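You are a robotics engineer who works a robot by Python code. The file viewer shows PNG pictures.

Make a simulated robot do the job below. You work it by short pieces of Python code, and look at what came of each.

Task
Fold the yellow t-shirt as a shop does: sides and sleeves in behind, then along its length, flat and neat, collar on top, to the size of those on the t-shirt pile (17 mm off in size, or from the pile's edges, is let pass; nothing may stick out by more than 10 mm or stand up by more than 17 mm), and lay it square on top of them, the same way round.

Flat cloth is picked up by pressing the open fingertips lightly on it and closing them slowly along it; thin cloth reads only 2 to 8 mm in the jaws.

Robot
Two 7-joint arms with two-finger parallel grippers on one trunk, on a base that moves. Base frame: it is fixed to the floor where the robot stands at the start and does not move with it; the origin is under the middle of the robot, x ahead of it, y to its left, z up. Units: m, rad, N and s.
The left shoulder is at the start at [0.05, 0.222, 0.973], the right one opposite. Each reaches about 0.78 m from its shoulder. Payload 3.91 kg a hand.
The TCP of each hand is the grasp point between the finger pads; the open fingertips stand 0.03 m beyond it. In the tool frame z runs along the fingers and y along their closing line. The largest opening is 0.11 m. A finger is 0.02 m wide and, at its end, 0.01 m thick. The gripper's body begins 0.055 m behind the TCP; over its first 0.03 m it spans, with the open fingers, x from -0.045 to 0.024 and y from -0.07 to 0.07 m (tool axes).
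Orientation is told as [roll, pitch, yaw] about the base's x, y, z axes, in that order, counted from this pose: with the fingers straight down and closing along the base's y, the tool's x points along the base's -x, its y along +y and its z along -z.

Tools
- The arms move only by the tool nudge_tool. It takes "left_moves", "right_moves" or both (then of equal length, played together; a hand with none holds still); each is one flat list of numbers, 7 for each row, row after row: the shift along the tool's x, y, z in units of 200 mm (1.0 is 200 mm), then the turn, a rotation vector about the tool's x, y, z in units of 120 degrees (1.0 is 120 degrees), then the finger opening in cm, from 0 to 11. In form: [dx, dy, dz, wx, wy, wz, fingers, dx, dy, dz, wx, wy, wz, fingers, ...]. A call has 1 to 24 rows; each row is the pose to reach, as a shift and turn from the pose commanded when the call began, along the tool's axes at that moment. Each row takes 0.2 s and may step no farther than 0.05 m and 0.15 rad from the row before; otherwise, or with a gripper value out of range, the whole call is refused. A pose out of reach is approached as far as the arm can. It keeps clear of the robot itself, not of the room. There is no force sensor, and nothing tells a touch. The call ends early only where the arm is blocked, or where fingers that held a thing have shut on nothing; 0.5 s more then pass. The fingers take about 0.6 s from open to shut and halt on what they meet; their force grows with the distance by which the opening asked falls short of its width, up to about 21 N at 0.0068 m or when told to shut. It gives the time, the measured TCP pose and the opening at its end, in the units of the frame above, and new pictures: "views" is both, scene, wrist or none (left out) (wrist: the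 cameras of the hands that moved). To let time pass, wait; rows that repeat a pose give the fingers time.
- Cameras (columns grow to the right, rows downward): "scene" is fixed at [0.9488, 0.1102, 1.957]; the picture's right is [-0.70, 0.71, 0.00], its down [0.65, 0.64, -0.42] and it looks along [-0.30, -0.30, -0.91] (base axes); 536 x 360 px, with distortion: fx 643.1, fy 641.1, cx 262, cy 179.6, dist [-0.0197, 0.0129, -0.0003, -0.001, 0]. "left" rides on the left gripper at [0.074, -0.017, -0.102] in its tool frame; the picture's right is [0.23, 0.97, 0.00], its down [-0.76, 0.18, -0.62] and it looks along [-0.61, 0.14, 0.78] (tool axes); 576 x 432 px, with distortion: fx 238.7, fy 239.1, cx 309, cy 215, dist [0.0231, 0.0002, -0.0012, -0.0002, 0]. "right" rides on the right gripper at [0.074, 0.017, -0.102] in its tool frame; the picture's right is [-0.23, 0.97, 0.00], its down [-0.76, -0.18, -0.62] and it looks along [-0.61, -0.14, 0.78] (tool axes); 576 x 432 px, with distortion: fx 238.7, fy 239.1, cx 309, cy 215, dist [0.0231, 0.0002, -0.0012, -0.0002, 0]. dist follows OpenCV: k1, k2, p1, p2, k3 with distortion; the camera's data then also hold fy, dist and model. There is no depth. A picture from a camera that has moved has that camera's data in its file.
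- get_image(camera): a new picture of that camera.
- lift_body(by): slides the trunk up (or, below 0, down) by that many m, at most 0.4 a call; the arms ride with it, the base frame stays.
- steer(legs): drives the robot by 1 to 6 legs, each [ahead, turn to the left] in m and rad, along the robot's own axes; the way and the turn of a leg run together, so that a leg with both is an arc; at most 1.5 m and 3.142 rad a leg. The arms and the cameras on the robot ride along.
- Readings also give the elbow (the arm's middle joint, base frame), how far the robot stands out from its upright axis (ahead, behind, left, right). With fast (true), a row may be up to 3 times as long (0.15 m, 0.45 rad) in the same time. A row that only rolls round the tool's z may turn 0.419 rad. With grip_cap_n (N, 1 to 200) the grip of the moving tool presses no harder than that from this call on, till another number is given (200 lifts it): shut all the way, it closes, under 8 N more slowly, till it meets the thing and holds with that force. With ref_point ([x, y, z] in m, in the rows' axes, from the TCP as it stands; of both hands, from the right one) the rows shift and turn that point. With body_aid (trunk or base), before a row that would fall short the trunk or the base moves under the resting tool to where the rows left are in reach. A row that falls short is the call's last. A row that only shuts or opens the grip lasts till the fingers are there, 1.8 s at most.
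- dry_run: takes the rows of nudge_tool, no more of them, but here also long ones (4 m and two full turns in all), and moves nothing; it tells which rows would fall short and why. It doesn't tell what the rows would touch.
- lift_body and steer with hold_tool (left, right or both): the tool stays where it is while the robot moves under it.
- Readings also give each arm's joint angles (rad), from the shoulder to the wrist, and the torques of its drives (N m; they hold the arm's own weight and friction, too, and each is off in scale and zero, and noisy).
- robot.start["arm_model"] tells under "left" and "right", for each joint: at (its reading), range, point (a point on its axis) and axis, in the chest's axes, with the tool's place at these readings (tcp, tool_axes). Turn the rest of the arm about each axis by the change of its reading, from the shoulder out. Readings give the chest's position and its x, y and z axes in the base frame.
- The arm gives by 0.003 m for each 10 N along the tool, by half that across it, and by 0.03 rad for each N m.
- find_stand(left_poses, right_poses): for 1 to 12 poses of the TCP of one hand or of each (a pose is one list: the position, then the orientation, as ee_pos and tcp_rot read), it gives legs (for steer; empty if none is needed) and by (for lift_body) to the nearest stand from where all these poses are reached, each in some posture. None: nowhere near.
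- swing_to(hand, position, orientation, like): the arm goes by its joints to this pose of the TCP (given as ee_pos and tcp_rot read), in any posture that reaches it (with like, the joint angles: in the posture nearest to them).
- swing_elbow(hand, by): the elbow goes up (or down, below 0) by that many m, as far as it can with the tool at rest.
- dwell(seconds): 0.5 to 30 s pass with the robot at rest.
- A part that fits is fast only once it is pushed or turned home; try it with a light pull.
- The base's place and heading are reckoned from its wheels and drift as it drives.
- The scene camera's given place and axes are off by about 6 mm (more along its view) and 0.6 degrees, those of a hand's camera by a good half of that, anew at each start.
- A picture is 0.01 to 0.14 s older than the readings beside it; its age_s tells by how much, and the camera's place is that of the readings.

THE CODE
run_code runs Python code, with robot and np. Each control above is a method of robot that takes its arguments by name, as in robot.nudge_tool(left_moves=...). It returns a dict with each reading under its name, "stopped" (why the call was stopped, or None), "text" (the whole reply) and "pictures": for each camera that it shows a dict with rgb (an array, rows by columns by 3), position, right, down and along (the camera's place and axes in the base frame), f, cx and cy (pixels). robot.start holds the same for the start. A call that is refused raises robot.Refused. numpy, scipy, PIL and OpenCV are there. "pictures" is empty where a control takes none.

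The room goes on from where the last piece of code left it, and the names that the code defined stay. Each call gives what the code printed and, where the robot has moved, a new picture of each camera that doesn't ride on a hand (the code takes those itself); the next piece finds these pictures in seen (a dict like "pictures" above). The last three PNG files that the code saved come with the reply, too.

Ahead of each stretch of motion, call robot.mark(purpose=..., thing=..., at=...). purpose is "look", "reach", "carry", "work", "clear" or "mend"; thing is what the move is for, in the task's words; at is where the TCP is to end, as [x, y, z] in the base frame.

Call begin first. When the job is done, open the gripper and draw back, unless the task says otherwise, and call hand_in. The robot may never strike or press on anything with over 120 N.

Request:
begin()

```text
The code runs in /workdir/runs/start0.
clock: 0.0
left_ee_pos: [0.4249, 0.079, 1.0319]
left_tcp_rot: [0.0, 0.0, -0.002]
left_gripper_width: 0.1101
left_joint angles: [2.344, 0.358, -1.854, 1.408, -0.867, 1.712, -2.147]
left_joint torques: [9.43, 0.22, 3.68, -3.67, -0.05, 0.12, 0.08]
left_elbow: [0.258, 0.309, 1.168]
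right_ee_pos: [0.3502, -0.2491, 1.0141]
right_tcp_rot: [0.0, 0.0, 0.002]
right_gripper_width: 0.1101
right_joint angles: [2.648, 0.916, -2.112, 1.871, -0.894, 1.754, -2.302]
right_joint torques: [7.69, -5.0, 4.32, -2.92, 0.05, 0.02, -0.06]
right_elbow: [0.151, -0.448, 1.14]
trunk travel left (down, up): [-0.215, 0.268]
robot x, y, heading: [0.0017, 0.002, 0.002]
stands out: [0.47, 0.29, 0.38, 0.52]
chest position: [0.0, -0.0, 0.973]
chest axes: [[1.0, 0.0, 0.0], [0.0, 1.0, 0.0], [0.0, 0.0, 1.0]]
at 0 s; pictures: scene
```

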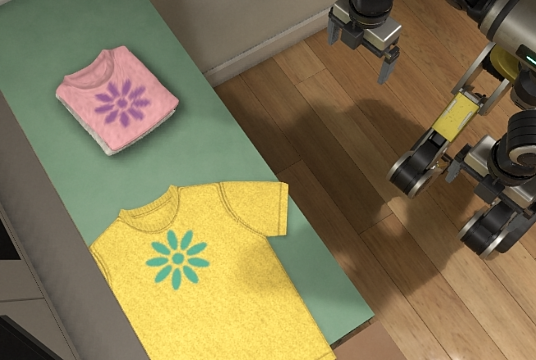

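```python
import numpy as np, cv2
from PIL import Image
print(robot.start.keys())
print(robot.start['text'] if 'text' in robot.start else '')
P={}
for c in ['scene','left','right']:
    r=robot.get_image(camera=c)
    p=r['pictures'][c]; P[c]=p
    print(c,{k:v for k,v in p.items() if k!='rgb'})
    im=Image.fromarray(p['rgb'])
    im=im.resize((im.width*2,im.height*2),Image.LANCZOS); im.save(c+'.png')
print(robot.start['arm_model'])
```

```text
dict_keys(['stopped', 'text', 'clock', 'left_ee_pos', 'left_tcp_rot', 'left_gripper_width', 'left_joint angles', 'left_joint torques', 'left_elbow', 'right_ee_pos', 'right_tcp_rot', 'right_gripper_width', 'right_joint angles', 'right_joint torques', 'right_elbow', 'trunk travel left (down, up)', 'robot x, y, heading', 'stands out', 'chest position', 'chest axes', 'pictures', 'arm_model'])
clock: 0.0
left_ee_pos: [0.4249, 0.079, 1.0319]
left_tcp_rot: [0.0, 0.0, -0.002]
left_gripper_width: 0.1101
left_joint angles: [2.344, 0.358, -1.854, 1.408, -0.867, 1.712, -2.147]
left_joint torques: [9.43, 0.22, 3.68, -3.67, -0.05, 0.12, 0.08]
left_elbow: [0.258, 0.309, 1.168]
right_ee_pos: [0.3502, -0.2491, 1.0141]
right_tcp_rot: [0.0, 0.0, 0.002]
right_gripper_width: 0.1101
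right_joint angles: [2.648, 0.916, -2.112, 1.871, -0.894, 1.754, -2.302]
right_joint torques: [7.69, -5.0, 4.32, -2.92, 0.05, 0.02, -0.06]
right_elbow: [0.151, -0.448, 1.14]
trunk travel left (down, up): [-0.215, 0.268]
robot x, y, heading: [0.0017, 0.002, 0.002]
stands out: [0.47, 0.29, 0.38, 0.52]
chest position: [0.0, -0.0, 0.973]
chest axes: [[1.0, 0.0, 0.0], [0.0, 1.0, 0.0], [0.0, 0.0, 1.0]]
scene {'position': array([0.9488, 0.1102, 1.957 ]), 'right': array([-0.7027,  0.7115,  0.    ]), 'down': array([ 0.6454,  0.6375, -0.4208]), 'along': array([-0.2994, -0.2957, -0.9072]), 'f': 643.1, 'cx': 262.0, 'cy': 179.6, 'fy': 641.1, 'dist': array([-0.0197,  0.0129, -0.0003, -0.001 ,  0.    ]), 'model': 'radial', 'age_s': 0.107}
left {'position': array([0.3519, 0.0618, 1.1344]), 'right': array([-2.264e-01,  9.740e-01,  3.000e-04]), 'down': array([0.7603, 0.1765, 0.6252]), 'along': array([ 0.6089,  0.1418, -0.7805]), 'f': 238.7, 'cx': 309.0, 'cy': 215.0, 'fy': 239.1, 'dist': array([ 0.0231,  0.0002, -0.0012, -0.0002,  0.    ]), 'model': 'radial', 'age_s': 0.133}
right {'position': array([ 0.2769, -0.2324,  1.1153]), 'right': array([2.261e-01, 9.741e-01, 2.000e-04]), 'down': array([ 0.7607, -0.1766,  0.6246]), 'along': array([ 0.6085, -0.141 , -0.7809]), 'f': 238.7, 'cx': 309.0, 'cy': 215.0, 'fy': 239.1, 'dist': array([ 0.0231,  0.0002, -0.0012, -0.0002,  0.    ]), 'model': 'radial', 'age_s': 0.123}
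{'left': {'at': [2.3445, 0.35797, -1.85302, 1.40848, -0.8683, 1.71252, -2.14658], 'range': [[-1.15192, 2.96706], [-0.40143, 2.56563], [-2.56563, 2.56563], [0.03491, 2.51327], [-2.86234, 2.86234], [-2.00713, 2.00713], [-3.00197, 3.00197]], 'point': [[0.05, 0.1578, 0.0], [0.05, 0.2222, 0.0], [0.1098, 0.2535, 0.0584], [0.2581, 0.3085, 0.1955], [0.3195, 0.2417, 0.2213], [0.4248, 0.079, 0.2489], [0.4249, 0.079, 0.1939]], 'axis': [[0.0, -1.0, 0.0], [-0.6987, 0.0, 0.7154], [-0.67, -0.3503, -0.6545], [0.6013, 0.2609, -0.7552], [-0.5379, 0.8311, -0.1412], [0.8395, 0.5434, 0.0005], [-0.0004, -0.0003, 1.0]], 'slides': [False, False, False, False, False, False, False], 'tcp': [0.4249, 0.079, 0.0589], 'tool_axes': [[-1.0, 0.0012, -0.0004], [0.0012, 1.0, 0.0003], [0.0004, 0.0003, -1.0]]}, 'right': {'at': [2.64819, 0.917, -2.11132, 1.87117, -0.89326, 1.75353, -2.30157], 'range': [[-1.15192, 2.96706], [-0.40143, 2.56563], [-2.56563, 2.56563], [0.03491, 2.51327], [-2.86234, 2.86234], [-2.00713, 2.00713], [-3.00197, 3.00197]], 'point': [[0.05, -0.1578, 0.0], [0.05, -0.2222, 0.0], [0.0757, -0.2931, 0.0478], [0.1512, -0.448, 0.1665], [0.2218, -0.3926, 0.1956], [0.3502, -0.249, 0.2311], [0.3502, -0.249, 0.1761]], 'axis': [[0.0, -1.0, 0.0], [0.8807, 0.0, -0.4736], [0.2881, -0.7937, 0.5357], [-0.5617, 0.313, 0.7658], [0.6557, 0.733, 0.1813], [-0.7453, 0.6668, -0.0006], [0.0002, -0.0007, -1.0]], 'slides': [False, False, False, False, False, False, False], 'tcp': [0.3502, -0.2491, 0.0411], 'tool_axes': [[-1.0, -0.0009, -0.0002], [-0.0009, 1.0, -0.0007], [0.0002, -0.0007, -1.0]]}}
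at 0 s; pictures: scene.png, left.png, right.png
```

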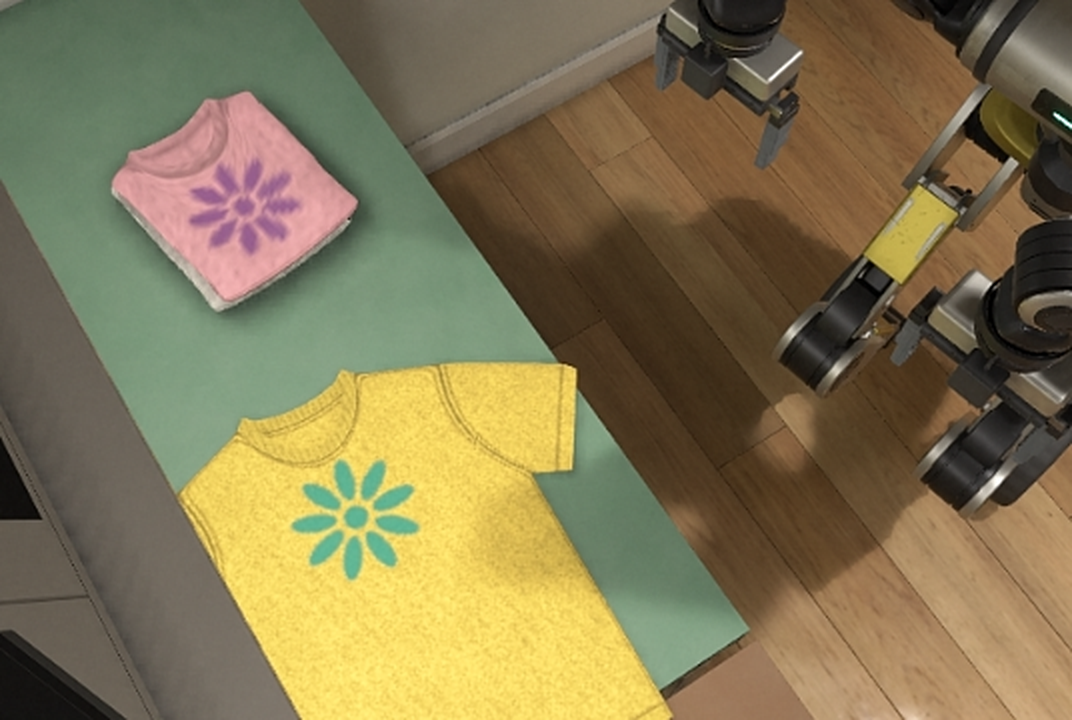

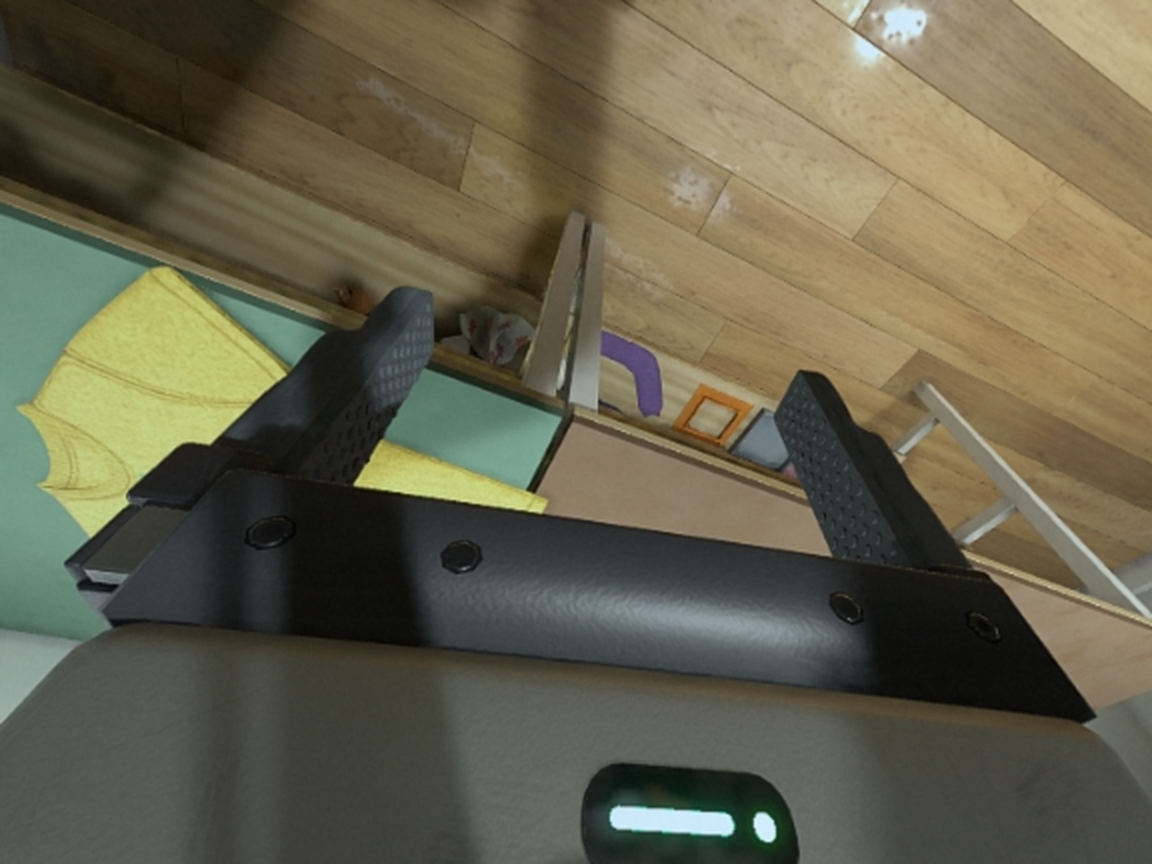

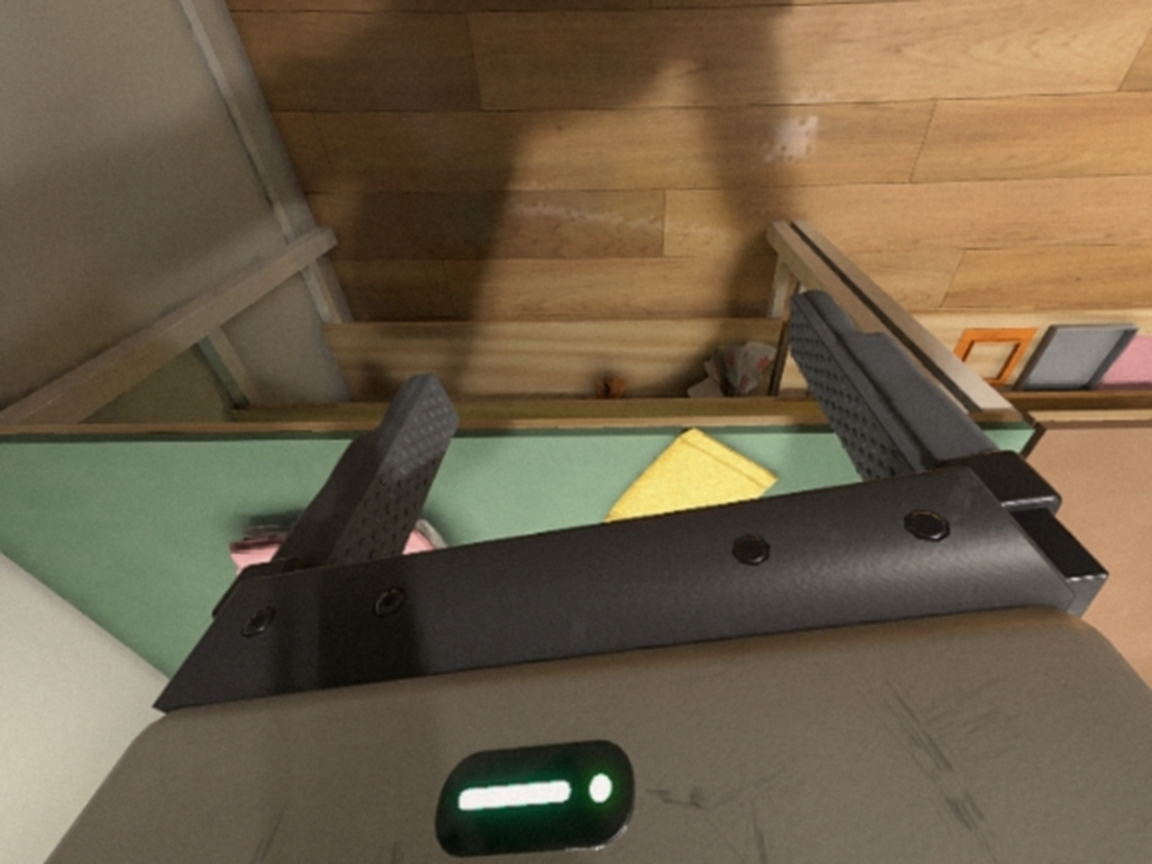

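```python
def ray(p,u,v):
    K=np.array([[p['f'],0,p['cx']],[0,p['fy'],p['cy']],[0,0,1]])
    n=cv2.undistortPoints(np.array([[[u,v]]],float),K,np.array(p['dist']))[0,0]
    d=p['right']*n[0]+p['down']*n[1]+p['along']
    return np.array(p['position']),d/np.linalg.norm(d)
def onz(p,u,v,z):
    o,d=ray(p,u,v); return o+d*(z-o[2])/d[2]
def tri(obs):
    A=np.zeros((3,3));b=np.zeros(3);R=[ray(*o) for o in obs]
    for o,d in R:
        M=np.eye(3)-np.outer(d,d);A+=M;b+=M@o
    x=np.linalg.solve(A,b)
    return x,[round(float(np.linalg.norm(np.cross(x-o,d))),4) for o,d in R]
def proj(p,X):
    X=np.atleast_2d(X)-p['position']
    c=np.stack([X@p['right'],X@p['down'],X@p['along']],1)
    x=c[:,0]/c[:,2];y=c[:,1]/c[:,2];k1,k2,p1,p2,k3=p['dist'];r2=x*x+y*y
    f=1+k1*r2+k2*r2*r2+k3*r2**3
    xd=x*f+2*p1*x*y+p2*(r2+2*x*x);yd=y*f+p1*(r2+2*y*y)+2*p2*x*y
    return np.stack([xd*p['f']+p['cx'],yd*p['fy']+p['cy']],1)
np.set_printoptions(precision=4,suppress=True)
S,L,R=P['scene'],P['left'],P['right']
h=lambda a:(a-0.5)/2
print(tri([(S,h(574),h(366)),(L,h(160),h(267)),(R,h(695),h(430))]))
print(tri([(S,h(573),h(470)),(R,h(777),h(480))]))
print('table corner',tri([(S,h(749),h(632)),(L,h(562),h(417)),(R,h(1035),h(430))]))
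print('collar',tri([(S,h(343),h(369)),(L,h(18),h(408))]),tri([(S,h(242),h(418)),(L,h(38),h(485))]))
print('hem',tri([(S,h(670),h(714)),(L,h(548),h(501))]))
```

```text
(array([ 0.5407, -0.2248,  0.7983]), [0.0044, 0.0061, 0.0025])
(array([ 0.6166, -0.1564,  0.7947]), [0.0031, 0.0031])
table corner (array([0.6173, 0.0677, 0.7854]), [0.0034, 0.0043, 0.0051])
collar (array([ 0.7041, -0.3815,  0.7995]), [0.0065, 0.0065]) (array([ 0.8074, -0.4132,  0.7976]), [0.0063, 0.0063])
hem (array([0.7216, 0.0701, 0.7973]), [0.0035, 0.0035])
at 0 s; pictures: none, as the robot has not moved
```

```python
from PIL import ImageDraw
def rect(p,z,xr=(0.3,1.3),yr=(-1.0,0.3),res=0.00125,name=None,grid=0.1):
    # picture: up = +x, left = +y
    xs=np.arange(xr[1],xr[0],-res);ys=np.arange(yr[1],yr[0],-res)
    X,Y=np.meshgrid(xs,ys,indexing='ij')
    pts=np.stack([X.ravel(),Y.ravel(),np.full(X.size,z)],1)
    uv=proj(p,pts); dep=(pts-p['position'])@p['along']; uv[dep<0.02]=-100
    uv=uv.reshape(X.shape+(2,)).astype(np.float32)
    im=Image.fromarray(cv2.remap(p['rgb'],uv[...,0],uv[...,1],cv2.INTER_CUBIC))
    if grid:
        d=ImageDraw.Draw(im,'RGBA')
        for x in np.arange(np.ceil(xr[0]/grid)*grid,xr[1],grid):
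            r=(xr[1]-x)/res; d.line([0,r,im.width,r],fill=(255,255,255,70)); d.text((2,r),f'{x:.2f}',fill=(255,0,0))
        for y in np.arange(np.ceil(yr[0]/grid)*grid,yr[1],grid):
            c=(yr[1]-y)/res; d.line([c,0,c,im.height],fill=(255,255,255,70)); d.text((c+2,2),f'{y:.2f}',fill=(255,0,0))
    if name: im.save(name)
    return im
rect(S,0.795,name='a.png');rect(L,0.795,yr=(-0.8,0.8),res=0.0016,name='b.png');rect(R,0.795,xr=(0.1,1.1),yr=(-1.3,0.3),res=0.0016,name='c.png')
```

```text
at 0 s; pictures: a.png, b.png, c.png
```

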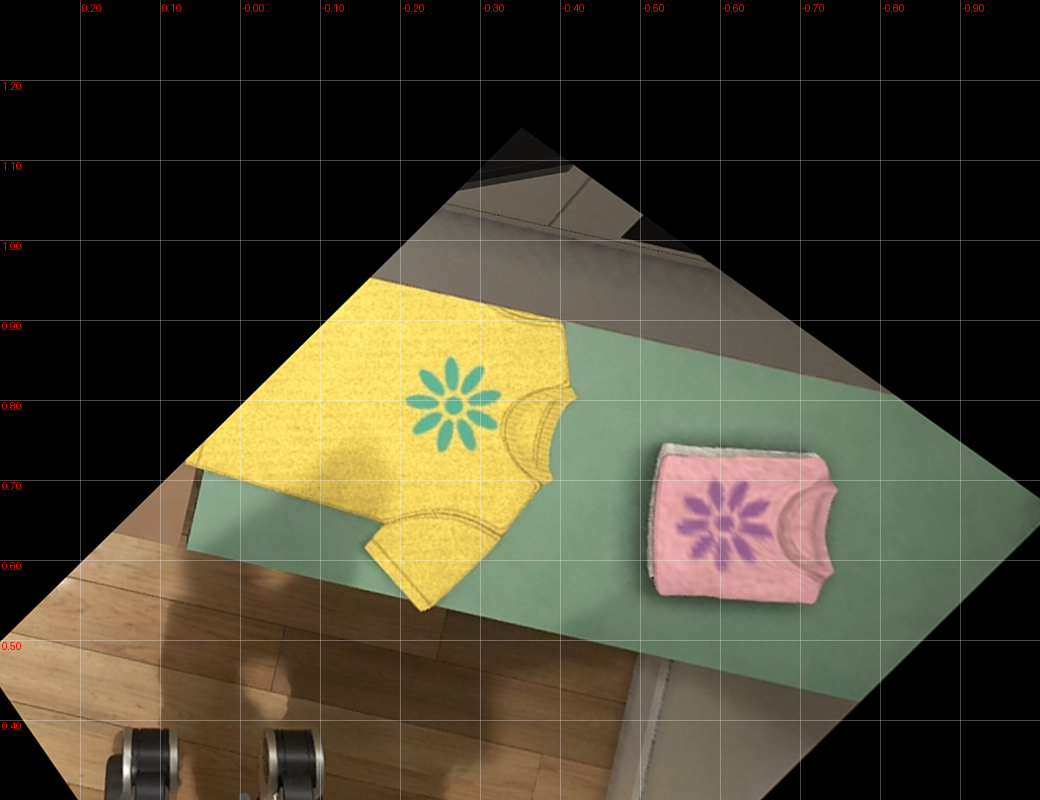

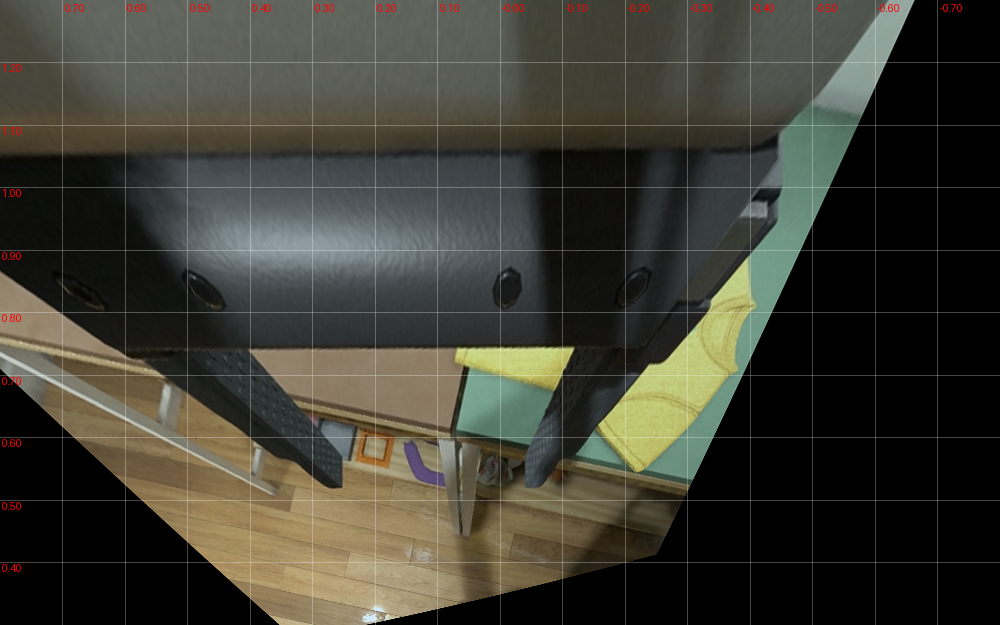

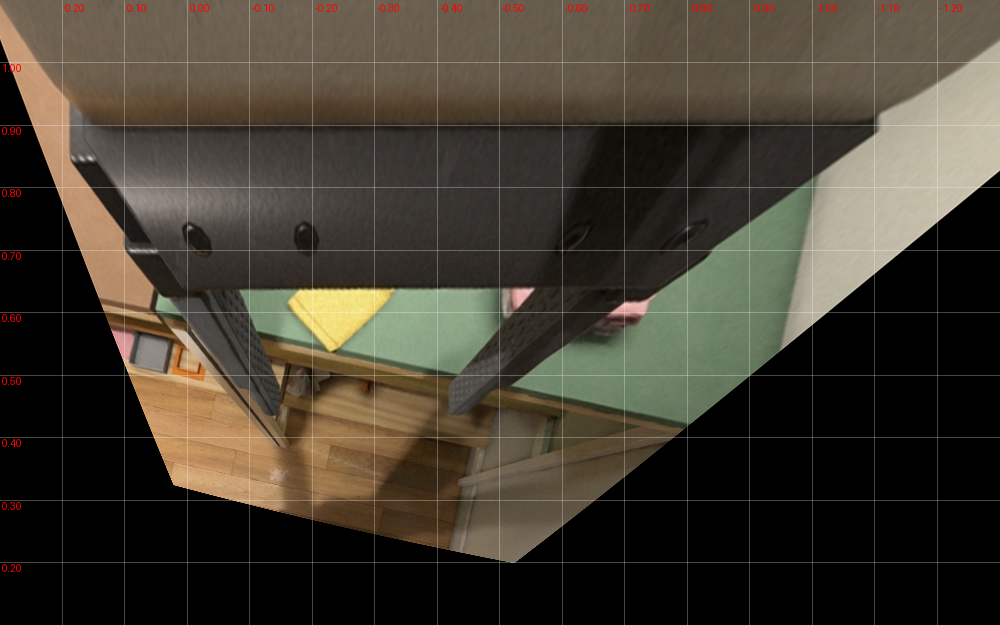

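```python
import time; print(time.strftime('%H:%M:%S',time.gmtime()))
def avg(c,n=6):
    ps=[robot.get_image(camera=c)['pictures'][c] for i in range(n)]
    p=dict(ps[-1]); p['rgb']=np.mean([q['rgb'].astype(float) for q in ps],0).round().astype(np.uint8); return p
S=avg('scene',8); S0=S
def crop(p,box,k,name):
    im=Image.fromarray(p['rgb']).crop(box); im=im.resize((im.width*k,im.height*k),Image.BICUBIC); im.save(name)
crop(S,(40,30,220,260),5,'a.png')
rect(S,0.08,xr=(-0.5,0.8),yr=(-0.8,0.5),res=0.0015,name='b.png')
crop(L,(0,110,180,330),5,'c.png')
print('shelf corner',tri([(L,h(540),h(300)),(R,h(778),h(320))]))
print('leg foot',tri([(L,h(573),h(212)),(R,h(772),h(224))]))
print('obj',tri([(L,h(352),h(298)),(R,h(610),h(386))]))
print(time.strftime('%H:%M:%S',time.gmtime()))
```

```text
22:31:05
shelf corner (array([ 0.7954, -0.0046,  0.174 ]), [0.0003, 0.0003])
leg foot (array([ 0.656 ,  0.0293, -0.0026]), [0.0006, 0.0006])
obj (array([ 0.8914, -0.3958,  0.1532]), [0.0022, 0.0022])
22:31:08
at 0 s; pictures: a.png, b.png, c.png
```

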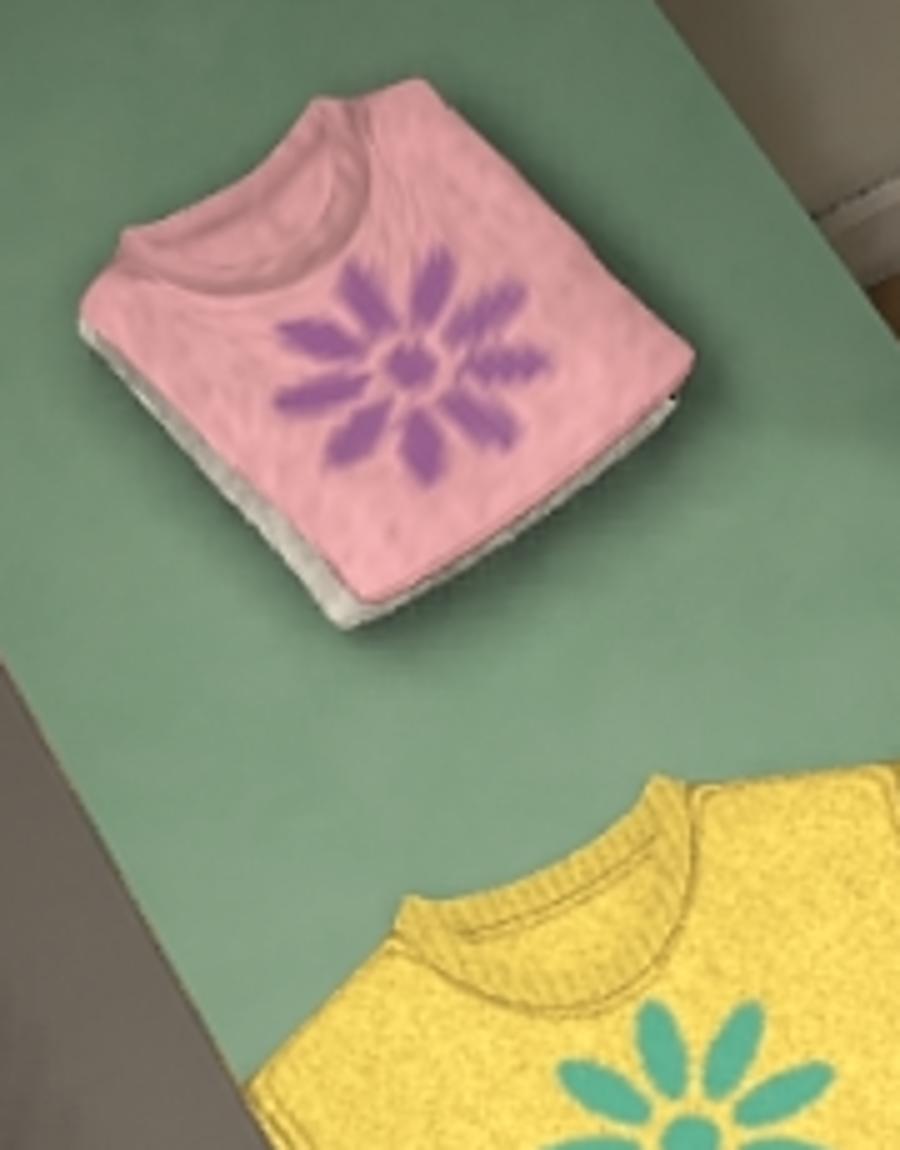

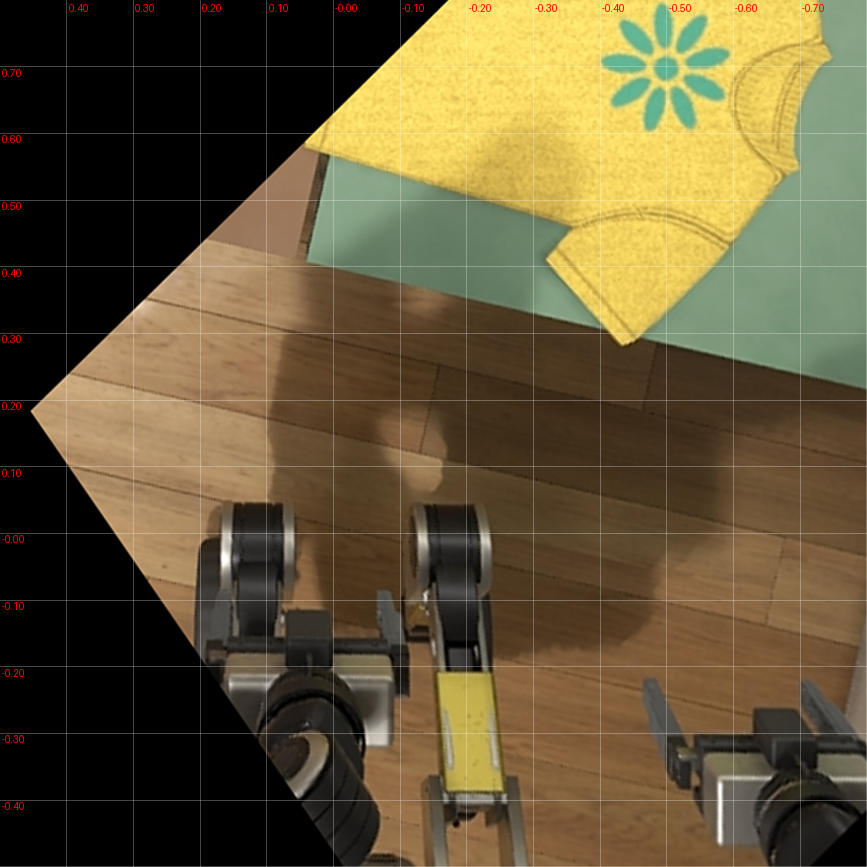

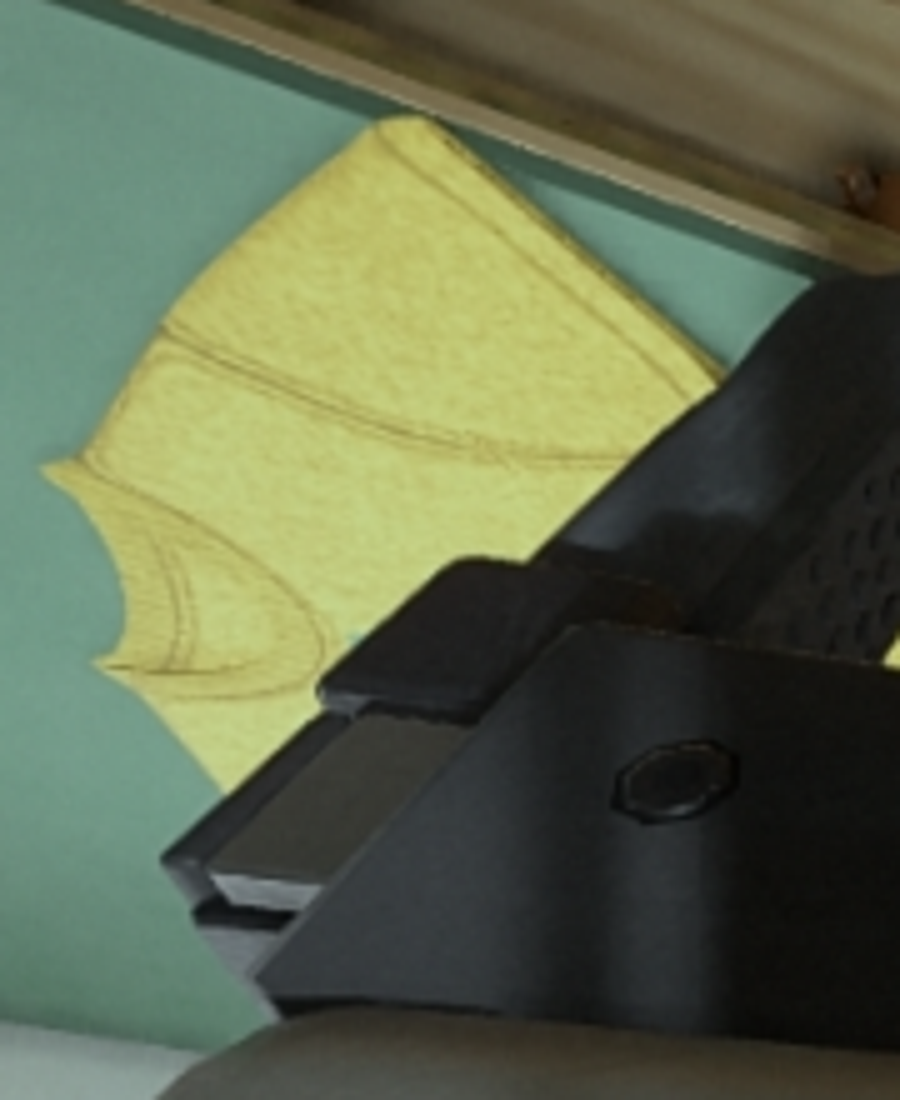

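```python
from scipy.spatial.transform import Rotation as Rot, Slerp
from scipy.optimize import least_squares
R0=np.diag([-1.,1,-1])
def rpy2R(r): return Rot.from_euler('xyz',r).as_matrix()@R0
def R2rpy(Rm): return Rot.from_matrix(Rm@R0).as_euler('xyz')
AM=robot.start['arm_model']
def fk(hand,q):
    m=AM[hand];T=np.eye(4);pts=[]
    for i in range(7):
        a=np.array(m['axis'][i]);a=a/np.linalg.norm(a);p=np.array(m['point'][i])
        pts.append(T[:3,:3]@p+T[:3,3])
        Ri=Rot.from_rotvec(a*(q[i]-m['at'][i])).as_matrix();Ti=np.eye(4);Ti[:3,:3]=Ri;Ti[:3,3]=p-Ri@p;T=T@Ti
    return T[:3,:3]@np.array(m['tcp'])+T[:3,3],T[:3,:3]@np.array(m['tool_axes']).T,pts
# table edge
e=[onz(S,h(u),h(v),0.792) for u,v in [(749,632),(428,175),(301,0)]]
print(e)
d=e[0]-e[2];d/=np.linalg.norm(d);e2=d;e1=np.array([d[1],-d[0],0]);T0=e1@e[0];print(e1,e2,T0,np.arctan2(e1[1],e1[0]))
ts=lambda X:np.array([X@e1-T0,X@e2,X[2]])
for n,(u,v) in dict(tipN=(343,369),tipF=(242,418),shN=(440,364),slTop=(574,366),slLow=(573,470),pit=(531,472),hem=(670,714),flower=(355,517),shF=(178,493)).items():
    X=onz(S,h(u),h(v),0.796);print(n,X,ts(X))
# under-table structure along the right leg (assume t=0.05 plane)
for n,(u,v) in dict(foot=(330,235),brace=(205,345),top=(5,415)).items():
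    o,dd=ray(R,h(u),h(v));k=(0.05+T0-o@e1)/(dd@e1);print(n,ts(o+k*dd))
for zz in (0.45,0.5,0.55,0.6,0.7): print(zz,ts(onz(R,h(240),h(408),zz)),ts(onz(R,h(600),h(402),zz)))
print('pile',tri([(S,40+415/5,30+80/5),(R,h(231),h(545))]))
for z in (0.84,0.86):
  print([ts(onz(S,40+u/5,30+v/5,z)) for u,v in [(420,78),(697,355),(365,603),(80,305),(318,97),(122,230)]])
```

```text
[array([0.6157, 0.0686, 0.792 ]), array([ 0.4814, -0.4966,  0.792 ]), array([ 0.4195, -0.7736,  0.792 ])]
[ 0.9739 -0.2269  0.    ] [0.2269 0.9739 0.    ] 0.5840541907340241 -0.22891249884390333
tipN [ 0.6994 -0.3891  0.796 ] [ 0.1854 -0.2203  0.796 ]
tipF [ 0.8039 -0.42    0.796 ] [ 0.2941 -0.2266  0.796 ]
shN [ 0.628  -0.3246  0.796 ] [ 0.1012 -0.1737  0.796 ]
slTop [ 0.536  -0.2284  0.796 ] [-0.0102 -0.1008  0.796 ]
slLow [ 0.6161 -0.1532  0.796 ] [ 0.0507 -0.0094  0.796 ]
pit [ 0.6458 -0.1803  0.796 ] [ 0.0858 -0.0291  0.796 ]
hem [0.7215 0.0666 0.796 ] [0.1035 0.2286 0.796 ]
flower [ 0.7943 -0.2666  0.796 ] [ 0.2501 -0.0794  0.796 ]
shF [ 0.8966 -0.404   0.796 ] [ 0.3808 -0.19    0.796 ]
foot [ 0.05   -0.7615  0.0789]
brace [ 0.05   -0.7052  0.5479]
top [ 0.05   -0.8041  0.7018]
0.45 [ 0.2229 -0.8049  0.45  ] [ 0.2085 -0.1944  0.45  ]
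0.5 [ 0.1865 -0.7567  0.5   ] [ 0.1732 -0.1921  0.5   ]
0.55 [ 0.1501 -0.7085  0.55  ] [ 0.1378 -0.1898  0.55  ]
0.6 [ 0.1137 -0.6603  0.6   ] [ 0.1025 -0.1875  0.6   ]
0.7 [ 0.0408 -0.5639  0.7   ] [ 0.0318 -0.1828  0.7   ]
pile (array([ 0.5615, -0.691 ,  0.8199]), [0.0065, 0.0065])
[array([ 0.1185, -0.5378,  0.84  ]), array([ 0.0863, -0.3543,  0.84  ]), array([ 0.2517, -0.3242,  0.84  ]), array([ 0.2884, -0.5104,  0.84  ]), array([ 0.1595, -0.5521,  0.84  ]), array([ 0.2583, -0.5349,  0.84  ])]
[array([ 0.122 , -0.5224,  0.86  ]), array([ 0.0904, -0.3422,  0.86  ]), array([ 0.2528, -0.3126,  0.86  ]), array([ 0.2889, -0.4955,  0.86  ]), array([ 0.1623, -0.5365,  0.86  ]), array([ 0.2593, -0.5195,  0.86  ])]
at 0 s; pictures: none, as the robot has not moved
```

```python
def W(t,s,z): return e1*(t+T0)+e2*s+np.array([0,0,z])
goal=W(-0.245,-0.06,0);hg=-0.26
def sim(legs,p=(0.0017,0.002,0.002)):
    x,y,a=p
    for l,tn in legs:
        c=l*np.sinc(tn/2/np.pi);x+=c*np.cos(a+tn/2);y+=c*np.sin(a+tn/2);a+=tn
    return np.array([x,y,a])
f=lambda v:sim([(0.11,v[0]),(v[1],v[2])])-np.array([goal[0],goal[1],hg])
v=least_squares(f,[-0.5,0.2,0.3]).x;print(goal,v)
robot.mark(purpose='reach',thing='yellow t-shirt',at=list(W(0.16,0.05,1.11)))
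r=robot.lift_body(by=0.08);print(r['text'])
r=robot.steer(legs=[[0.11,float(v[0])],[float(v[1]),float(v[2])]]);print(r['text'])
L1=avg('left',4);R1=avg('right',4);S1=avg('scene',6)
crop(L1,(0,0,576,432),2,'a.png');crop(R1,(0,0,576,432),2,'b.png')
```

```text
[ 0.3166 -0.1354  0.    ] [-0.6469  0.2376  0.3849]
clock: 1.5
left_ee_pos: [0.4254, 0.0793, 1.1114]
left_tcp_rot: [0.0, 0.0, -0.002]
left_gripper_width: 0.1101
left_joint angles: [2.344, 0.358, -1.854, 1.407, -0.869, 1.714, -2.147]
left_joint torques: [9.98, -0.26, 3.96, -4.11, -0.01, 0.16, 0.06]
left_elbow: [0.258, 0.309, 1.248]
right_ee_pos: [0.3506, -0.2495, 1.0933]
right_tcp_rot: [0.0, 0.0, 0.0]
right_gripper_width: 0.1101
right_joint angles: [2.648, 0.918, -2.112, 1.871, -0.894, 1.754, -2.302]
right_joint torques: [8.23, -5.42, 4.54, -3.18, 0.14, 0.1, -0.11]
right_elbow: [0.151, -0.448, 1.219]
trunk travel left (down, up): [-0.295, 0.188]
robot x, y, heading: [0.0017, 0.002, 0.002]
stands out: [0.47, 0.29, 0.38, 0.52]
chest position: [0.0001, 0.0, 1.0525]
chest axes: [[1.0, 0.0, -0.0001], [0.0, 1.0, 0.0], [0.0001, 0.0, 1.0]]
clock: 5.3
left_ee_pos: [0.7435, -0.1742, 1.112]
left_tcp_rot: [0.0, 0.0, -0.269]
left_gripper_width: 0.1101
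left_joint angles: [2.344, 0.356, -1.85, 1.403, -0.869, 1.716, -2.147]
left_joint torques: [9.28, 0.31, 3.54, -3.58, -0.05, 0.16, 0.09]
left_elbow: [0.643, 0.091, 1.248]
right_ee_pos: [0.5846, -0.4706, 1.0943]
right_tcp_rot: [-0.002, 0.0, -0.265]
right_gripper_width: 0.1101
right_joint angles: [2.646, 0.916, -2.107, 1.869, -0.894, 1.758, -2.3]
right_joint torques: [7.75, -4.79, 4.24, -2.91, 0.05, 0.01, -0.07]
right_elbow: [0.34, -0.61, 1.219]
trunk travel left (down, up): [-0.294, 0.188]
robot x, y, heading: [0.3112, -0.1373, -0.265]
stands out: [0.47, 0.29, 0.38, 0.52]
chest position: [0.3123, -0.138, 1.0525]
chest axes: [[0.9646, -0.2638, -0.0003], [0.2638, 0.9646, -0.0001], [0.0003, 0.0, 1.0]]
at 5 s; pictures: scene, a.png, b.png
```

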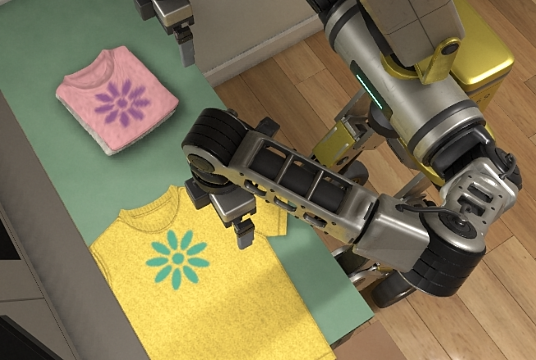

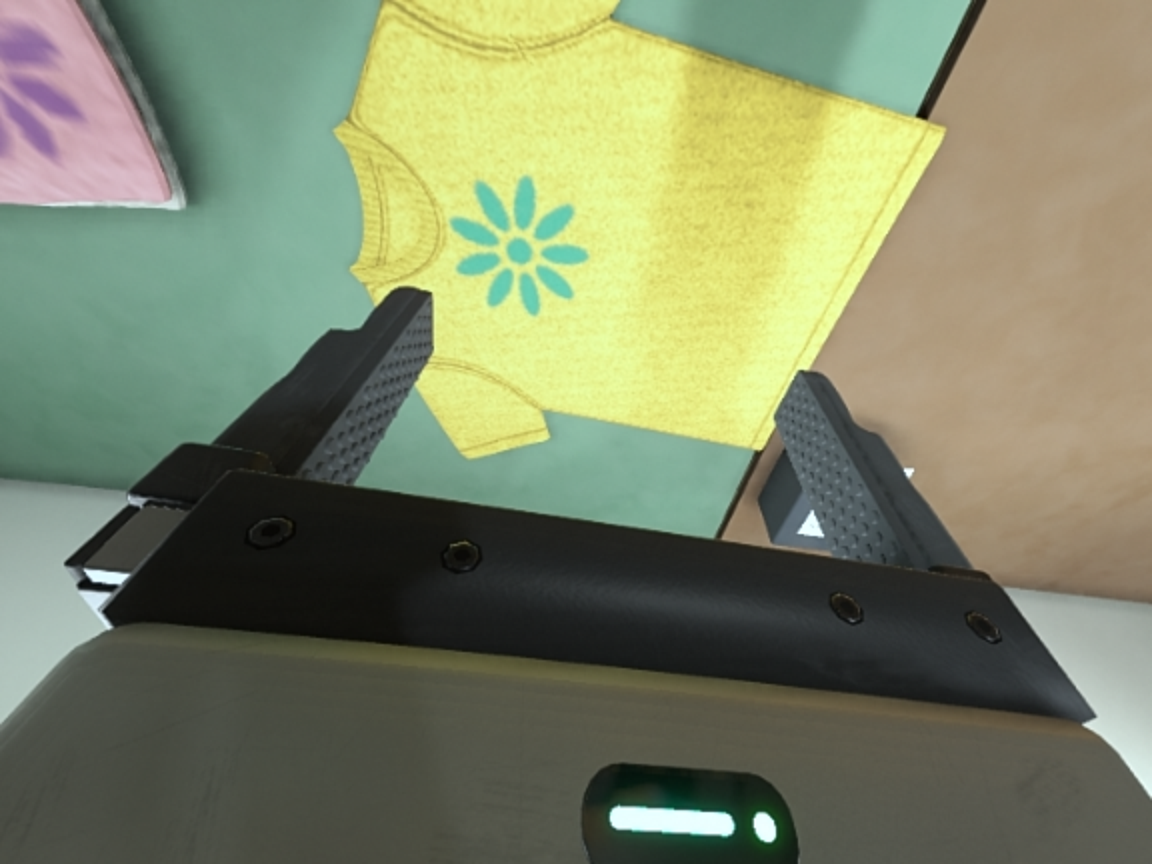

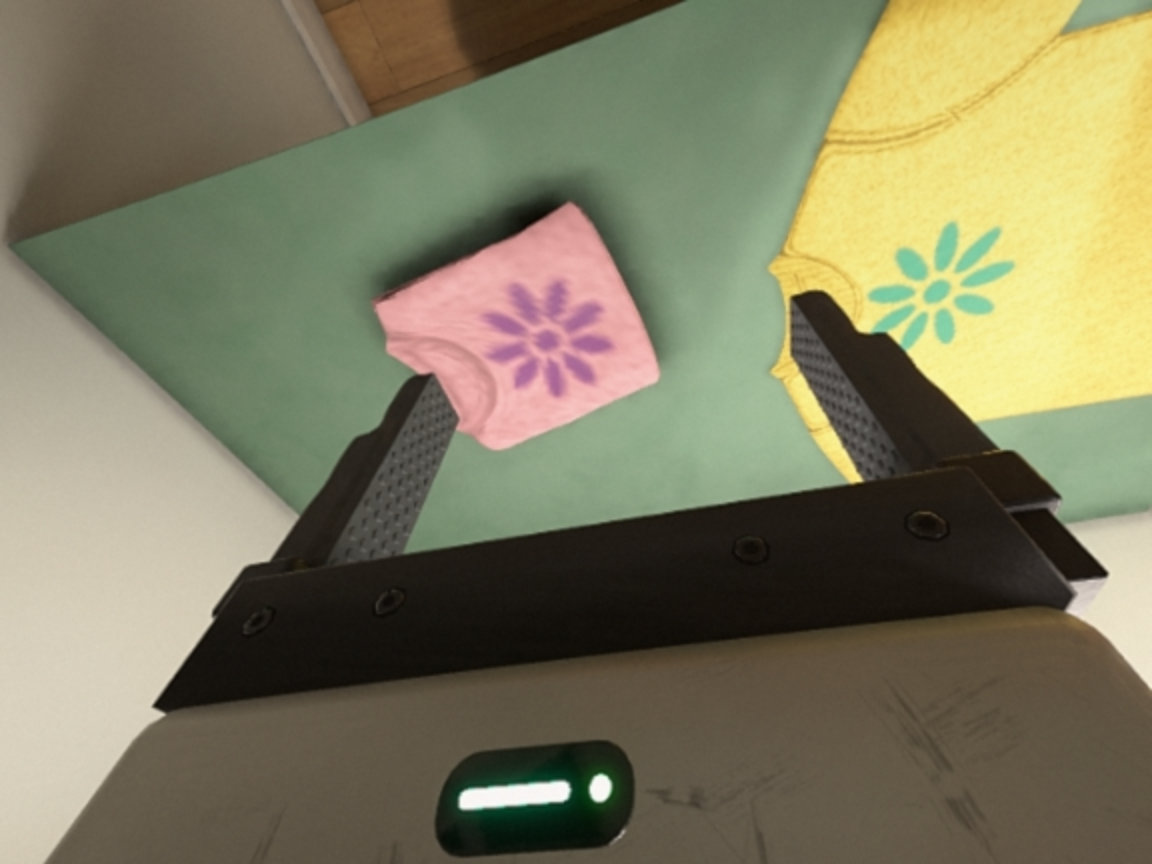

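```python
def rectT(p,z,tr=(-0.05,0.6),sr=(-0.65,0.35),res=0.001,name=None,grid=0.05):
    tt=np.arange(tr[1],tr[0],-res);ss=np.arange(sr[1],sr[0],-res)
    Tt,Ss=np.meshgrid(tt,ss,indexing='ij')
    pts=np.outer(Tt.ravel()+T0,e1)+np.outer(Ss.ravel(),e2);pts[:,2]=z
    uv=proj(p,pts); dep=(pts-p['position'])@p['along']; uv[dep<0.02]=-100
    uv=uv.reshape(Tt.shape+(2,)).astype(np.float32)
    im=Image.fromarray(cv2.remap(p['rgb'],uv[...,0],uv[...,1],cv2.INTER_CUBIC))
    if grid:
        d=ImageDraw.Draw(im,'RGBA')
        for x in np.arange(np.ceil(tr[0]/grid)*grid,tr[1],grid):
            r=(tr[1]-x)/res; d.line([0,r,im.width,r],fill=(255,255,255,60)); d.text((2,r),f'{x:.2f}',fill=(255,0,0))
        for y in np.arange(np.ceil(sr[0]/grid)*grid,sr[1],grid):
            c=(sr[1]-y)/res; d.line([c,0,c,im.height],fill=(255,255,255,60)); d.text((c+2,2),f'{y:.2f}',fill=(255,0,0))
    if name: im.save(name)
    return im
rectT(L1,0.795,tr=(-0.05,0.7),sr=(-0.6,0.45),name='a.png');rectT(R1,0.83,name='b.png')
def blobs(p,kind):
    a=p['rgb'].astype(float)
    if kind=='teal':
        yel=((a[...,0]-a[...,2])>55)&(a[...,1]-a[...,2]>45)
        from scipy import ndimage as ni
        m=ni.binary_fill_holes(yel)&~yel
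    else:
        from scipy import ndimage as ni
        m=(a[...,2]-a[...,1]>18)&(a[...,0]-a[...,2]<30)
    lab,n=ni.label(m);out=[]
    for i in range(1,n+1):
        ys,xs=np.nonzero(lab==i)
        if 12<len(ys)<900: out.append((xs.mean(),ys.mean(),len(ys)))
    return np.array(out)
for nm,p in (('S',S0),('L1',L1),('R1',R1)):
    b=blobs(p,'teal');print(nm);print(np.c_[b,[ts(onz(p,u,v,0.795))[:2] for u,v,_ in b]])
print(tri([(L1,h(518),h(250)),(R1,h(936),h(292))]))
print(tri([(L1,h(334),h(130)),(R1,h(769),h(268))]),tri([(L1,h(350),h(269)),(R1,h(771),h(372))]),tri([(L1,h(611),h(18)),(R1,h(1061),h(35))]))
print('pile',tri([(L1,h(170),h(199)),(R1,h(659),h(378))]))
```

```text
S
[[449.7593 106.037   54.      -0.3991  -0.067 ]
 [465.7636 119.0727  55.      -0.4072  -0.0244]
 [171.9161 239.5355 155.       0.2404  -0.118 ]
 [186.013  239.6948 154.       0.2178  -0.1033]
 [160.3571 247.9351 154.       0.2672  -0.1148]
 [196.1447 248.5849 159.       0.2103  -0.0775]
 [177.5664 258.1416 113.       0.2494  -0.0797]
 [156.7484 261.3774 159.       0.2857  -0.095 ]
 [197.8571 261.9193 161.       0.2208  -0.0528]
 [162.9102 273.4132 167.       0.2871  -0.0681]
 [190.0314 273.9623 159.       0.2448  -0.0402]
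 [176.0242 278.4545 165.       0.2711  -0.0466]]
L1
[[259.191  125.1854 178.       0.2574  -0.073 ]]
R1
[[472.8251 122.9417 223.       0.2143  -0.0827]
 [488.2895 124.9386 228.       0.2246  -0.0583]
 [455.5347 131.9604 202.       0.2223  -0.1078]
 [493.4638 136.7536 207.       0.2482  -0.0463]
 [468.1298 145.4275 131.       0.2529  -0.0845]
 [445.246  146.5936 187.       0.2445  -0.1219]
 [486.3466 151.7557 176.       0.2739  -0.0526]
 [471.8813 162.5375 160.       0.2893  -0.0735]]
(array([ 0.8074, -0.2662,  0.7788]), [0.0001, 0.0001])
(array([ 0.7138, -0.3909,  0.78  ]), [0.0001, 0.0001]) (array([ 0.8186, -0.4209,  0.7796]), [0.0006, 0.0006]) (array([ 0.6573, -0.1762,  0.7767]), [0.0011, 0.0011])
pile (array([ 0.7514, -0.517 ,  0.8116]), [0.0004, 0.0004])
at 5 s; pictures: a.png, b.png
```

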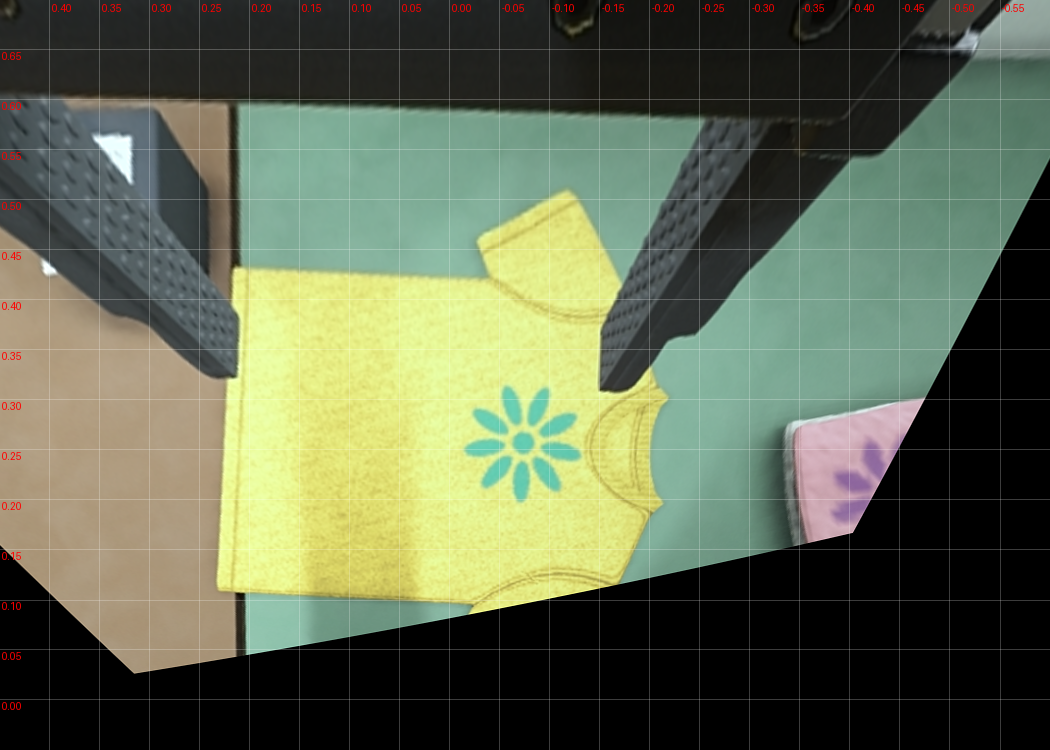

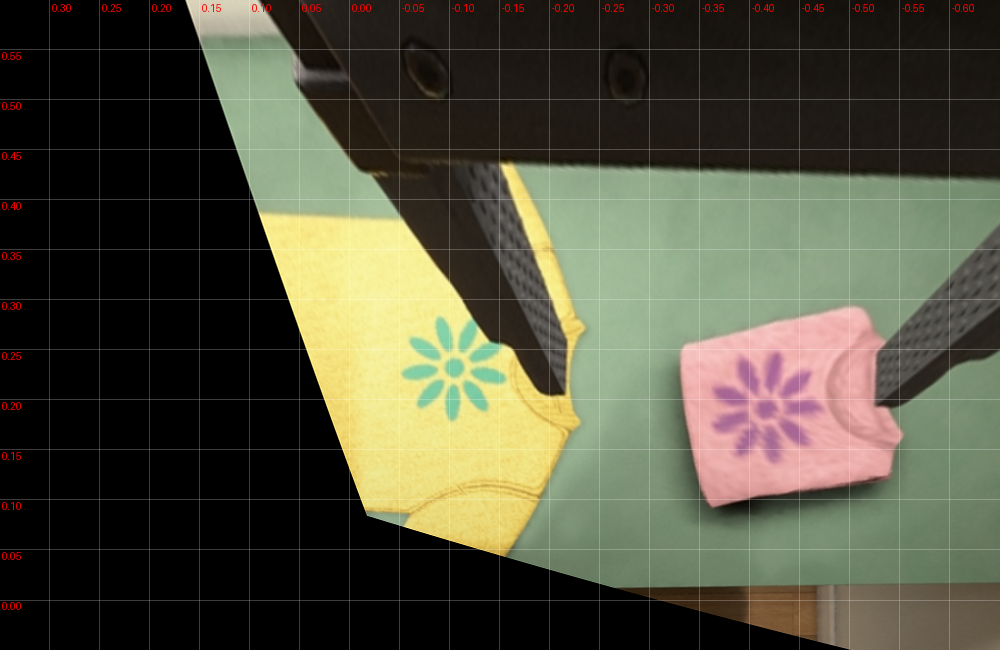

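```python
last=r
def chest(r):
    return np.array(r['chest position']),np.array(r['chest axes']).T
print(np.array(r['chest axes']))
cp,cA=chest(r)
for hd in ('left','right'):
    p,Rm,_=fk(hd,r[hd+'_joint angles']);print(cp+cA@p,cp+cA.T@p,r[hd+'_ee_pos'])
```

```text
[[ 0.9646 -0.2638 -0.0003]
 [ 0.2638  0.9646 -0.0001]
 [ 0.0003  0.      1.    ]]
[ 0.7433 -0.1743  1.1126] [0.7018 0.05   1.1128] [0.7435, -0.1742, 1.112]
[ 0.5844 -0.4707  1.0943] [ 0.7158 -0.286   1.0944] [0.5846, -0.4706, 1.0943]
at 5 s; pictures: none, as the robot has not moved
```

```python
TH=np.arctan2(e1[1],e1[0])
def ori(yaw,tilt=0,lean=0):
    # yaw about z relative to table frame; tilt>0: fingers point to +t; lean>0: fingers point to +s
    Rz=Rot.from_euler('z',TH+yaw).as_matrix()@R0
    return Rot.from_rotvec(-e2*tilt).as_matrix()@Rot.from_rotvec(e1*lean).as_matrix()@Rz
def ik_scan(hd,pos,Rm,cp,cA,q0,ez=None):
    m=AM[hd];lo,hi=np.array(m['range']).T.copy();lo[6]=-9;hi[6]=9
    pl=cA.T@(pos-cp);Rl=cA.T@Rm
    def f(q):
        p,Rq,pts=fk(hd,q)
        return np.r_[(p-pl)*10,Rot.from_matrix(Rq@Rl.T).as_rotvec(),0.02*(q-q0)[:6],0 if ez is None else 1.0*(pts[3][2]-ez)]
    s=least_squares(f,np.clip(q0,lo+1e-3,hi-1e-3),bounds=(lo,hi),max_nfev=60)
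    p,Rq,pts=fk(hd,s.x)
    return s.x,np.linalg.norm(p-pl),np.linalg.norm(Rot.from_matrix(Rq@Rl.T).as_rotvec()),cp+cA@pts[3]
D=np.radians
np.set_printoptions(precision=3,suppress=True,linewidth=160)
for hd,s_,yw in (('left',0.19,-90),('right',-0.18,90)):
    q=np.array(r[hd+'_joint angles'])
    for nm,t_,z_,tl in (('pinch',0.17,0.81,0),('lift',0.24,1.0,10),('lay',0.06,0.81,30),('pinch2',0.225,0.81,0),('lift2',0.06,0.99,0),('lay2',0.215,0.81,-25)):
        out=ik_scan(hd,W(t_,s_,z_),ori(D(yw),D(tl)),cp,cA,q)
        print(hd,nm,out[0],round(out[1],3),round(out[2],3),ts(out[3]));q=out[0]
```

```text
left pinch [ 1.975  0.967 -2.264  1.933 -1.474  1.165 -3.808] 0.0 0.001 [-0.009  0.386  1.112]
left lift [ 2.269  0.878 -2.082  1.68  -1.261  1.452 -3.977] 0.0 0.0 [-0.02   0.368  1.176]
left lay [ 1.96   1.448 -2.306  2.513 -2.113  1.137 -3.519] 0.014 0.213 [-0.127  0.448  1.059]
left pinch2 [ 1.795  0.89  -2.052  1.685 -1.461  1.252 -3.931] 0.0 0.001 [0.016 0.369 1.088]
left lift2 [ 2.235  1.251 -1.781  2.273 -1.139  1.758 -3.634] 0.0 0.0 [-0.089  0.429  1.118]
left lay2 [ 1.661  0.705 -1.969  1.293 -1.169  1.632 -4.155] 0.0 0.001 [0.055 0.326 1.066]
right pinch [ 1.916  0.43  -2.183  1.799 -1.337  1.066 -3.54 ] 0.0 0.0 [ 0.053 -0.407  1.135]
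right lift [ 2.199  0.413 -2.014  1.54  -1.136  1.35  -3.765] 0.0 0.0 [ 0.02  -0.399  1.21 ]
right lay [ 1.95   0.382 -2.285  2.513 -2.303  1.256 -2.447] 0.001 0.009 [ 0.056 -0.394  1.145]
right pinch2 [ 1.685  0.44  -1.905  1.541 -1.455  1.29  -3.683] 0.0 0.001 [ 0.065 -0.407  1.078]
right lift2 [ 2.066  0.663 -1.617  2.146 -1.103  1.578 -3.275] 0.0 0.0 [ 0.004 -0.463  1.169]
right lay2 [ 1.585  0.279 -1.861  1.113 -1.128  1.638 -3.964] 0.0 0.001 [ 0.082 -0.362  1.051]
at 5 s; pictures: none, as the robot has not moved
```

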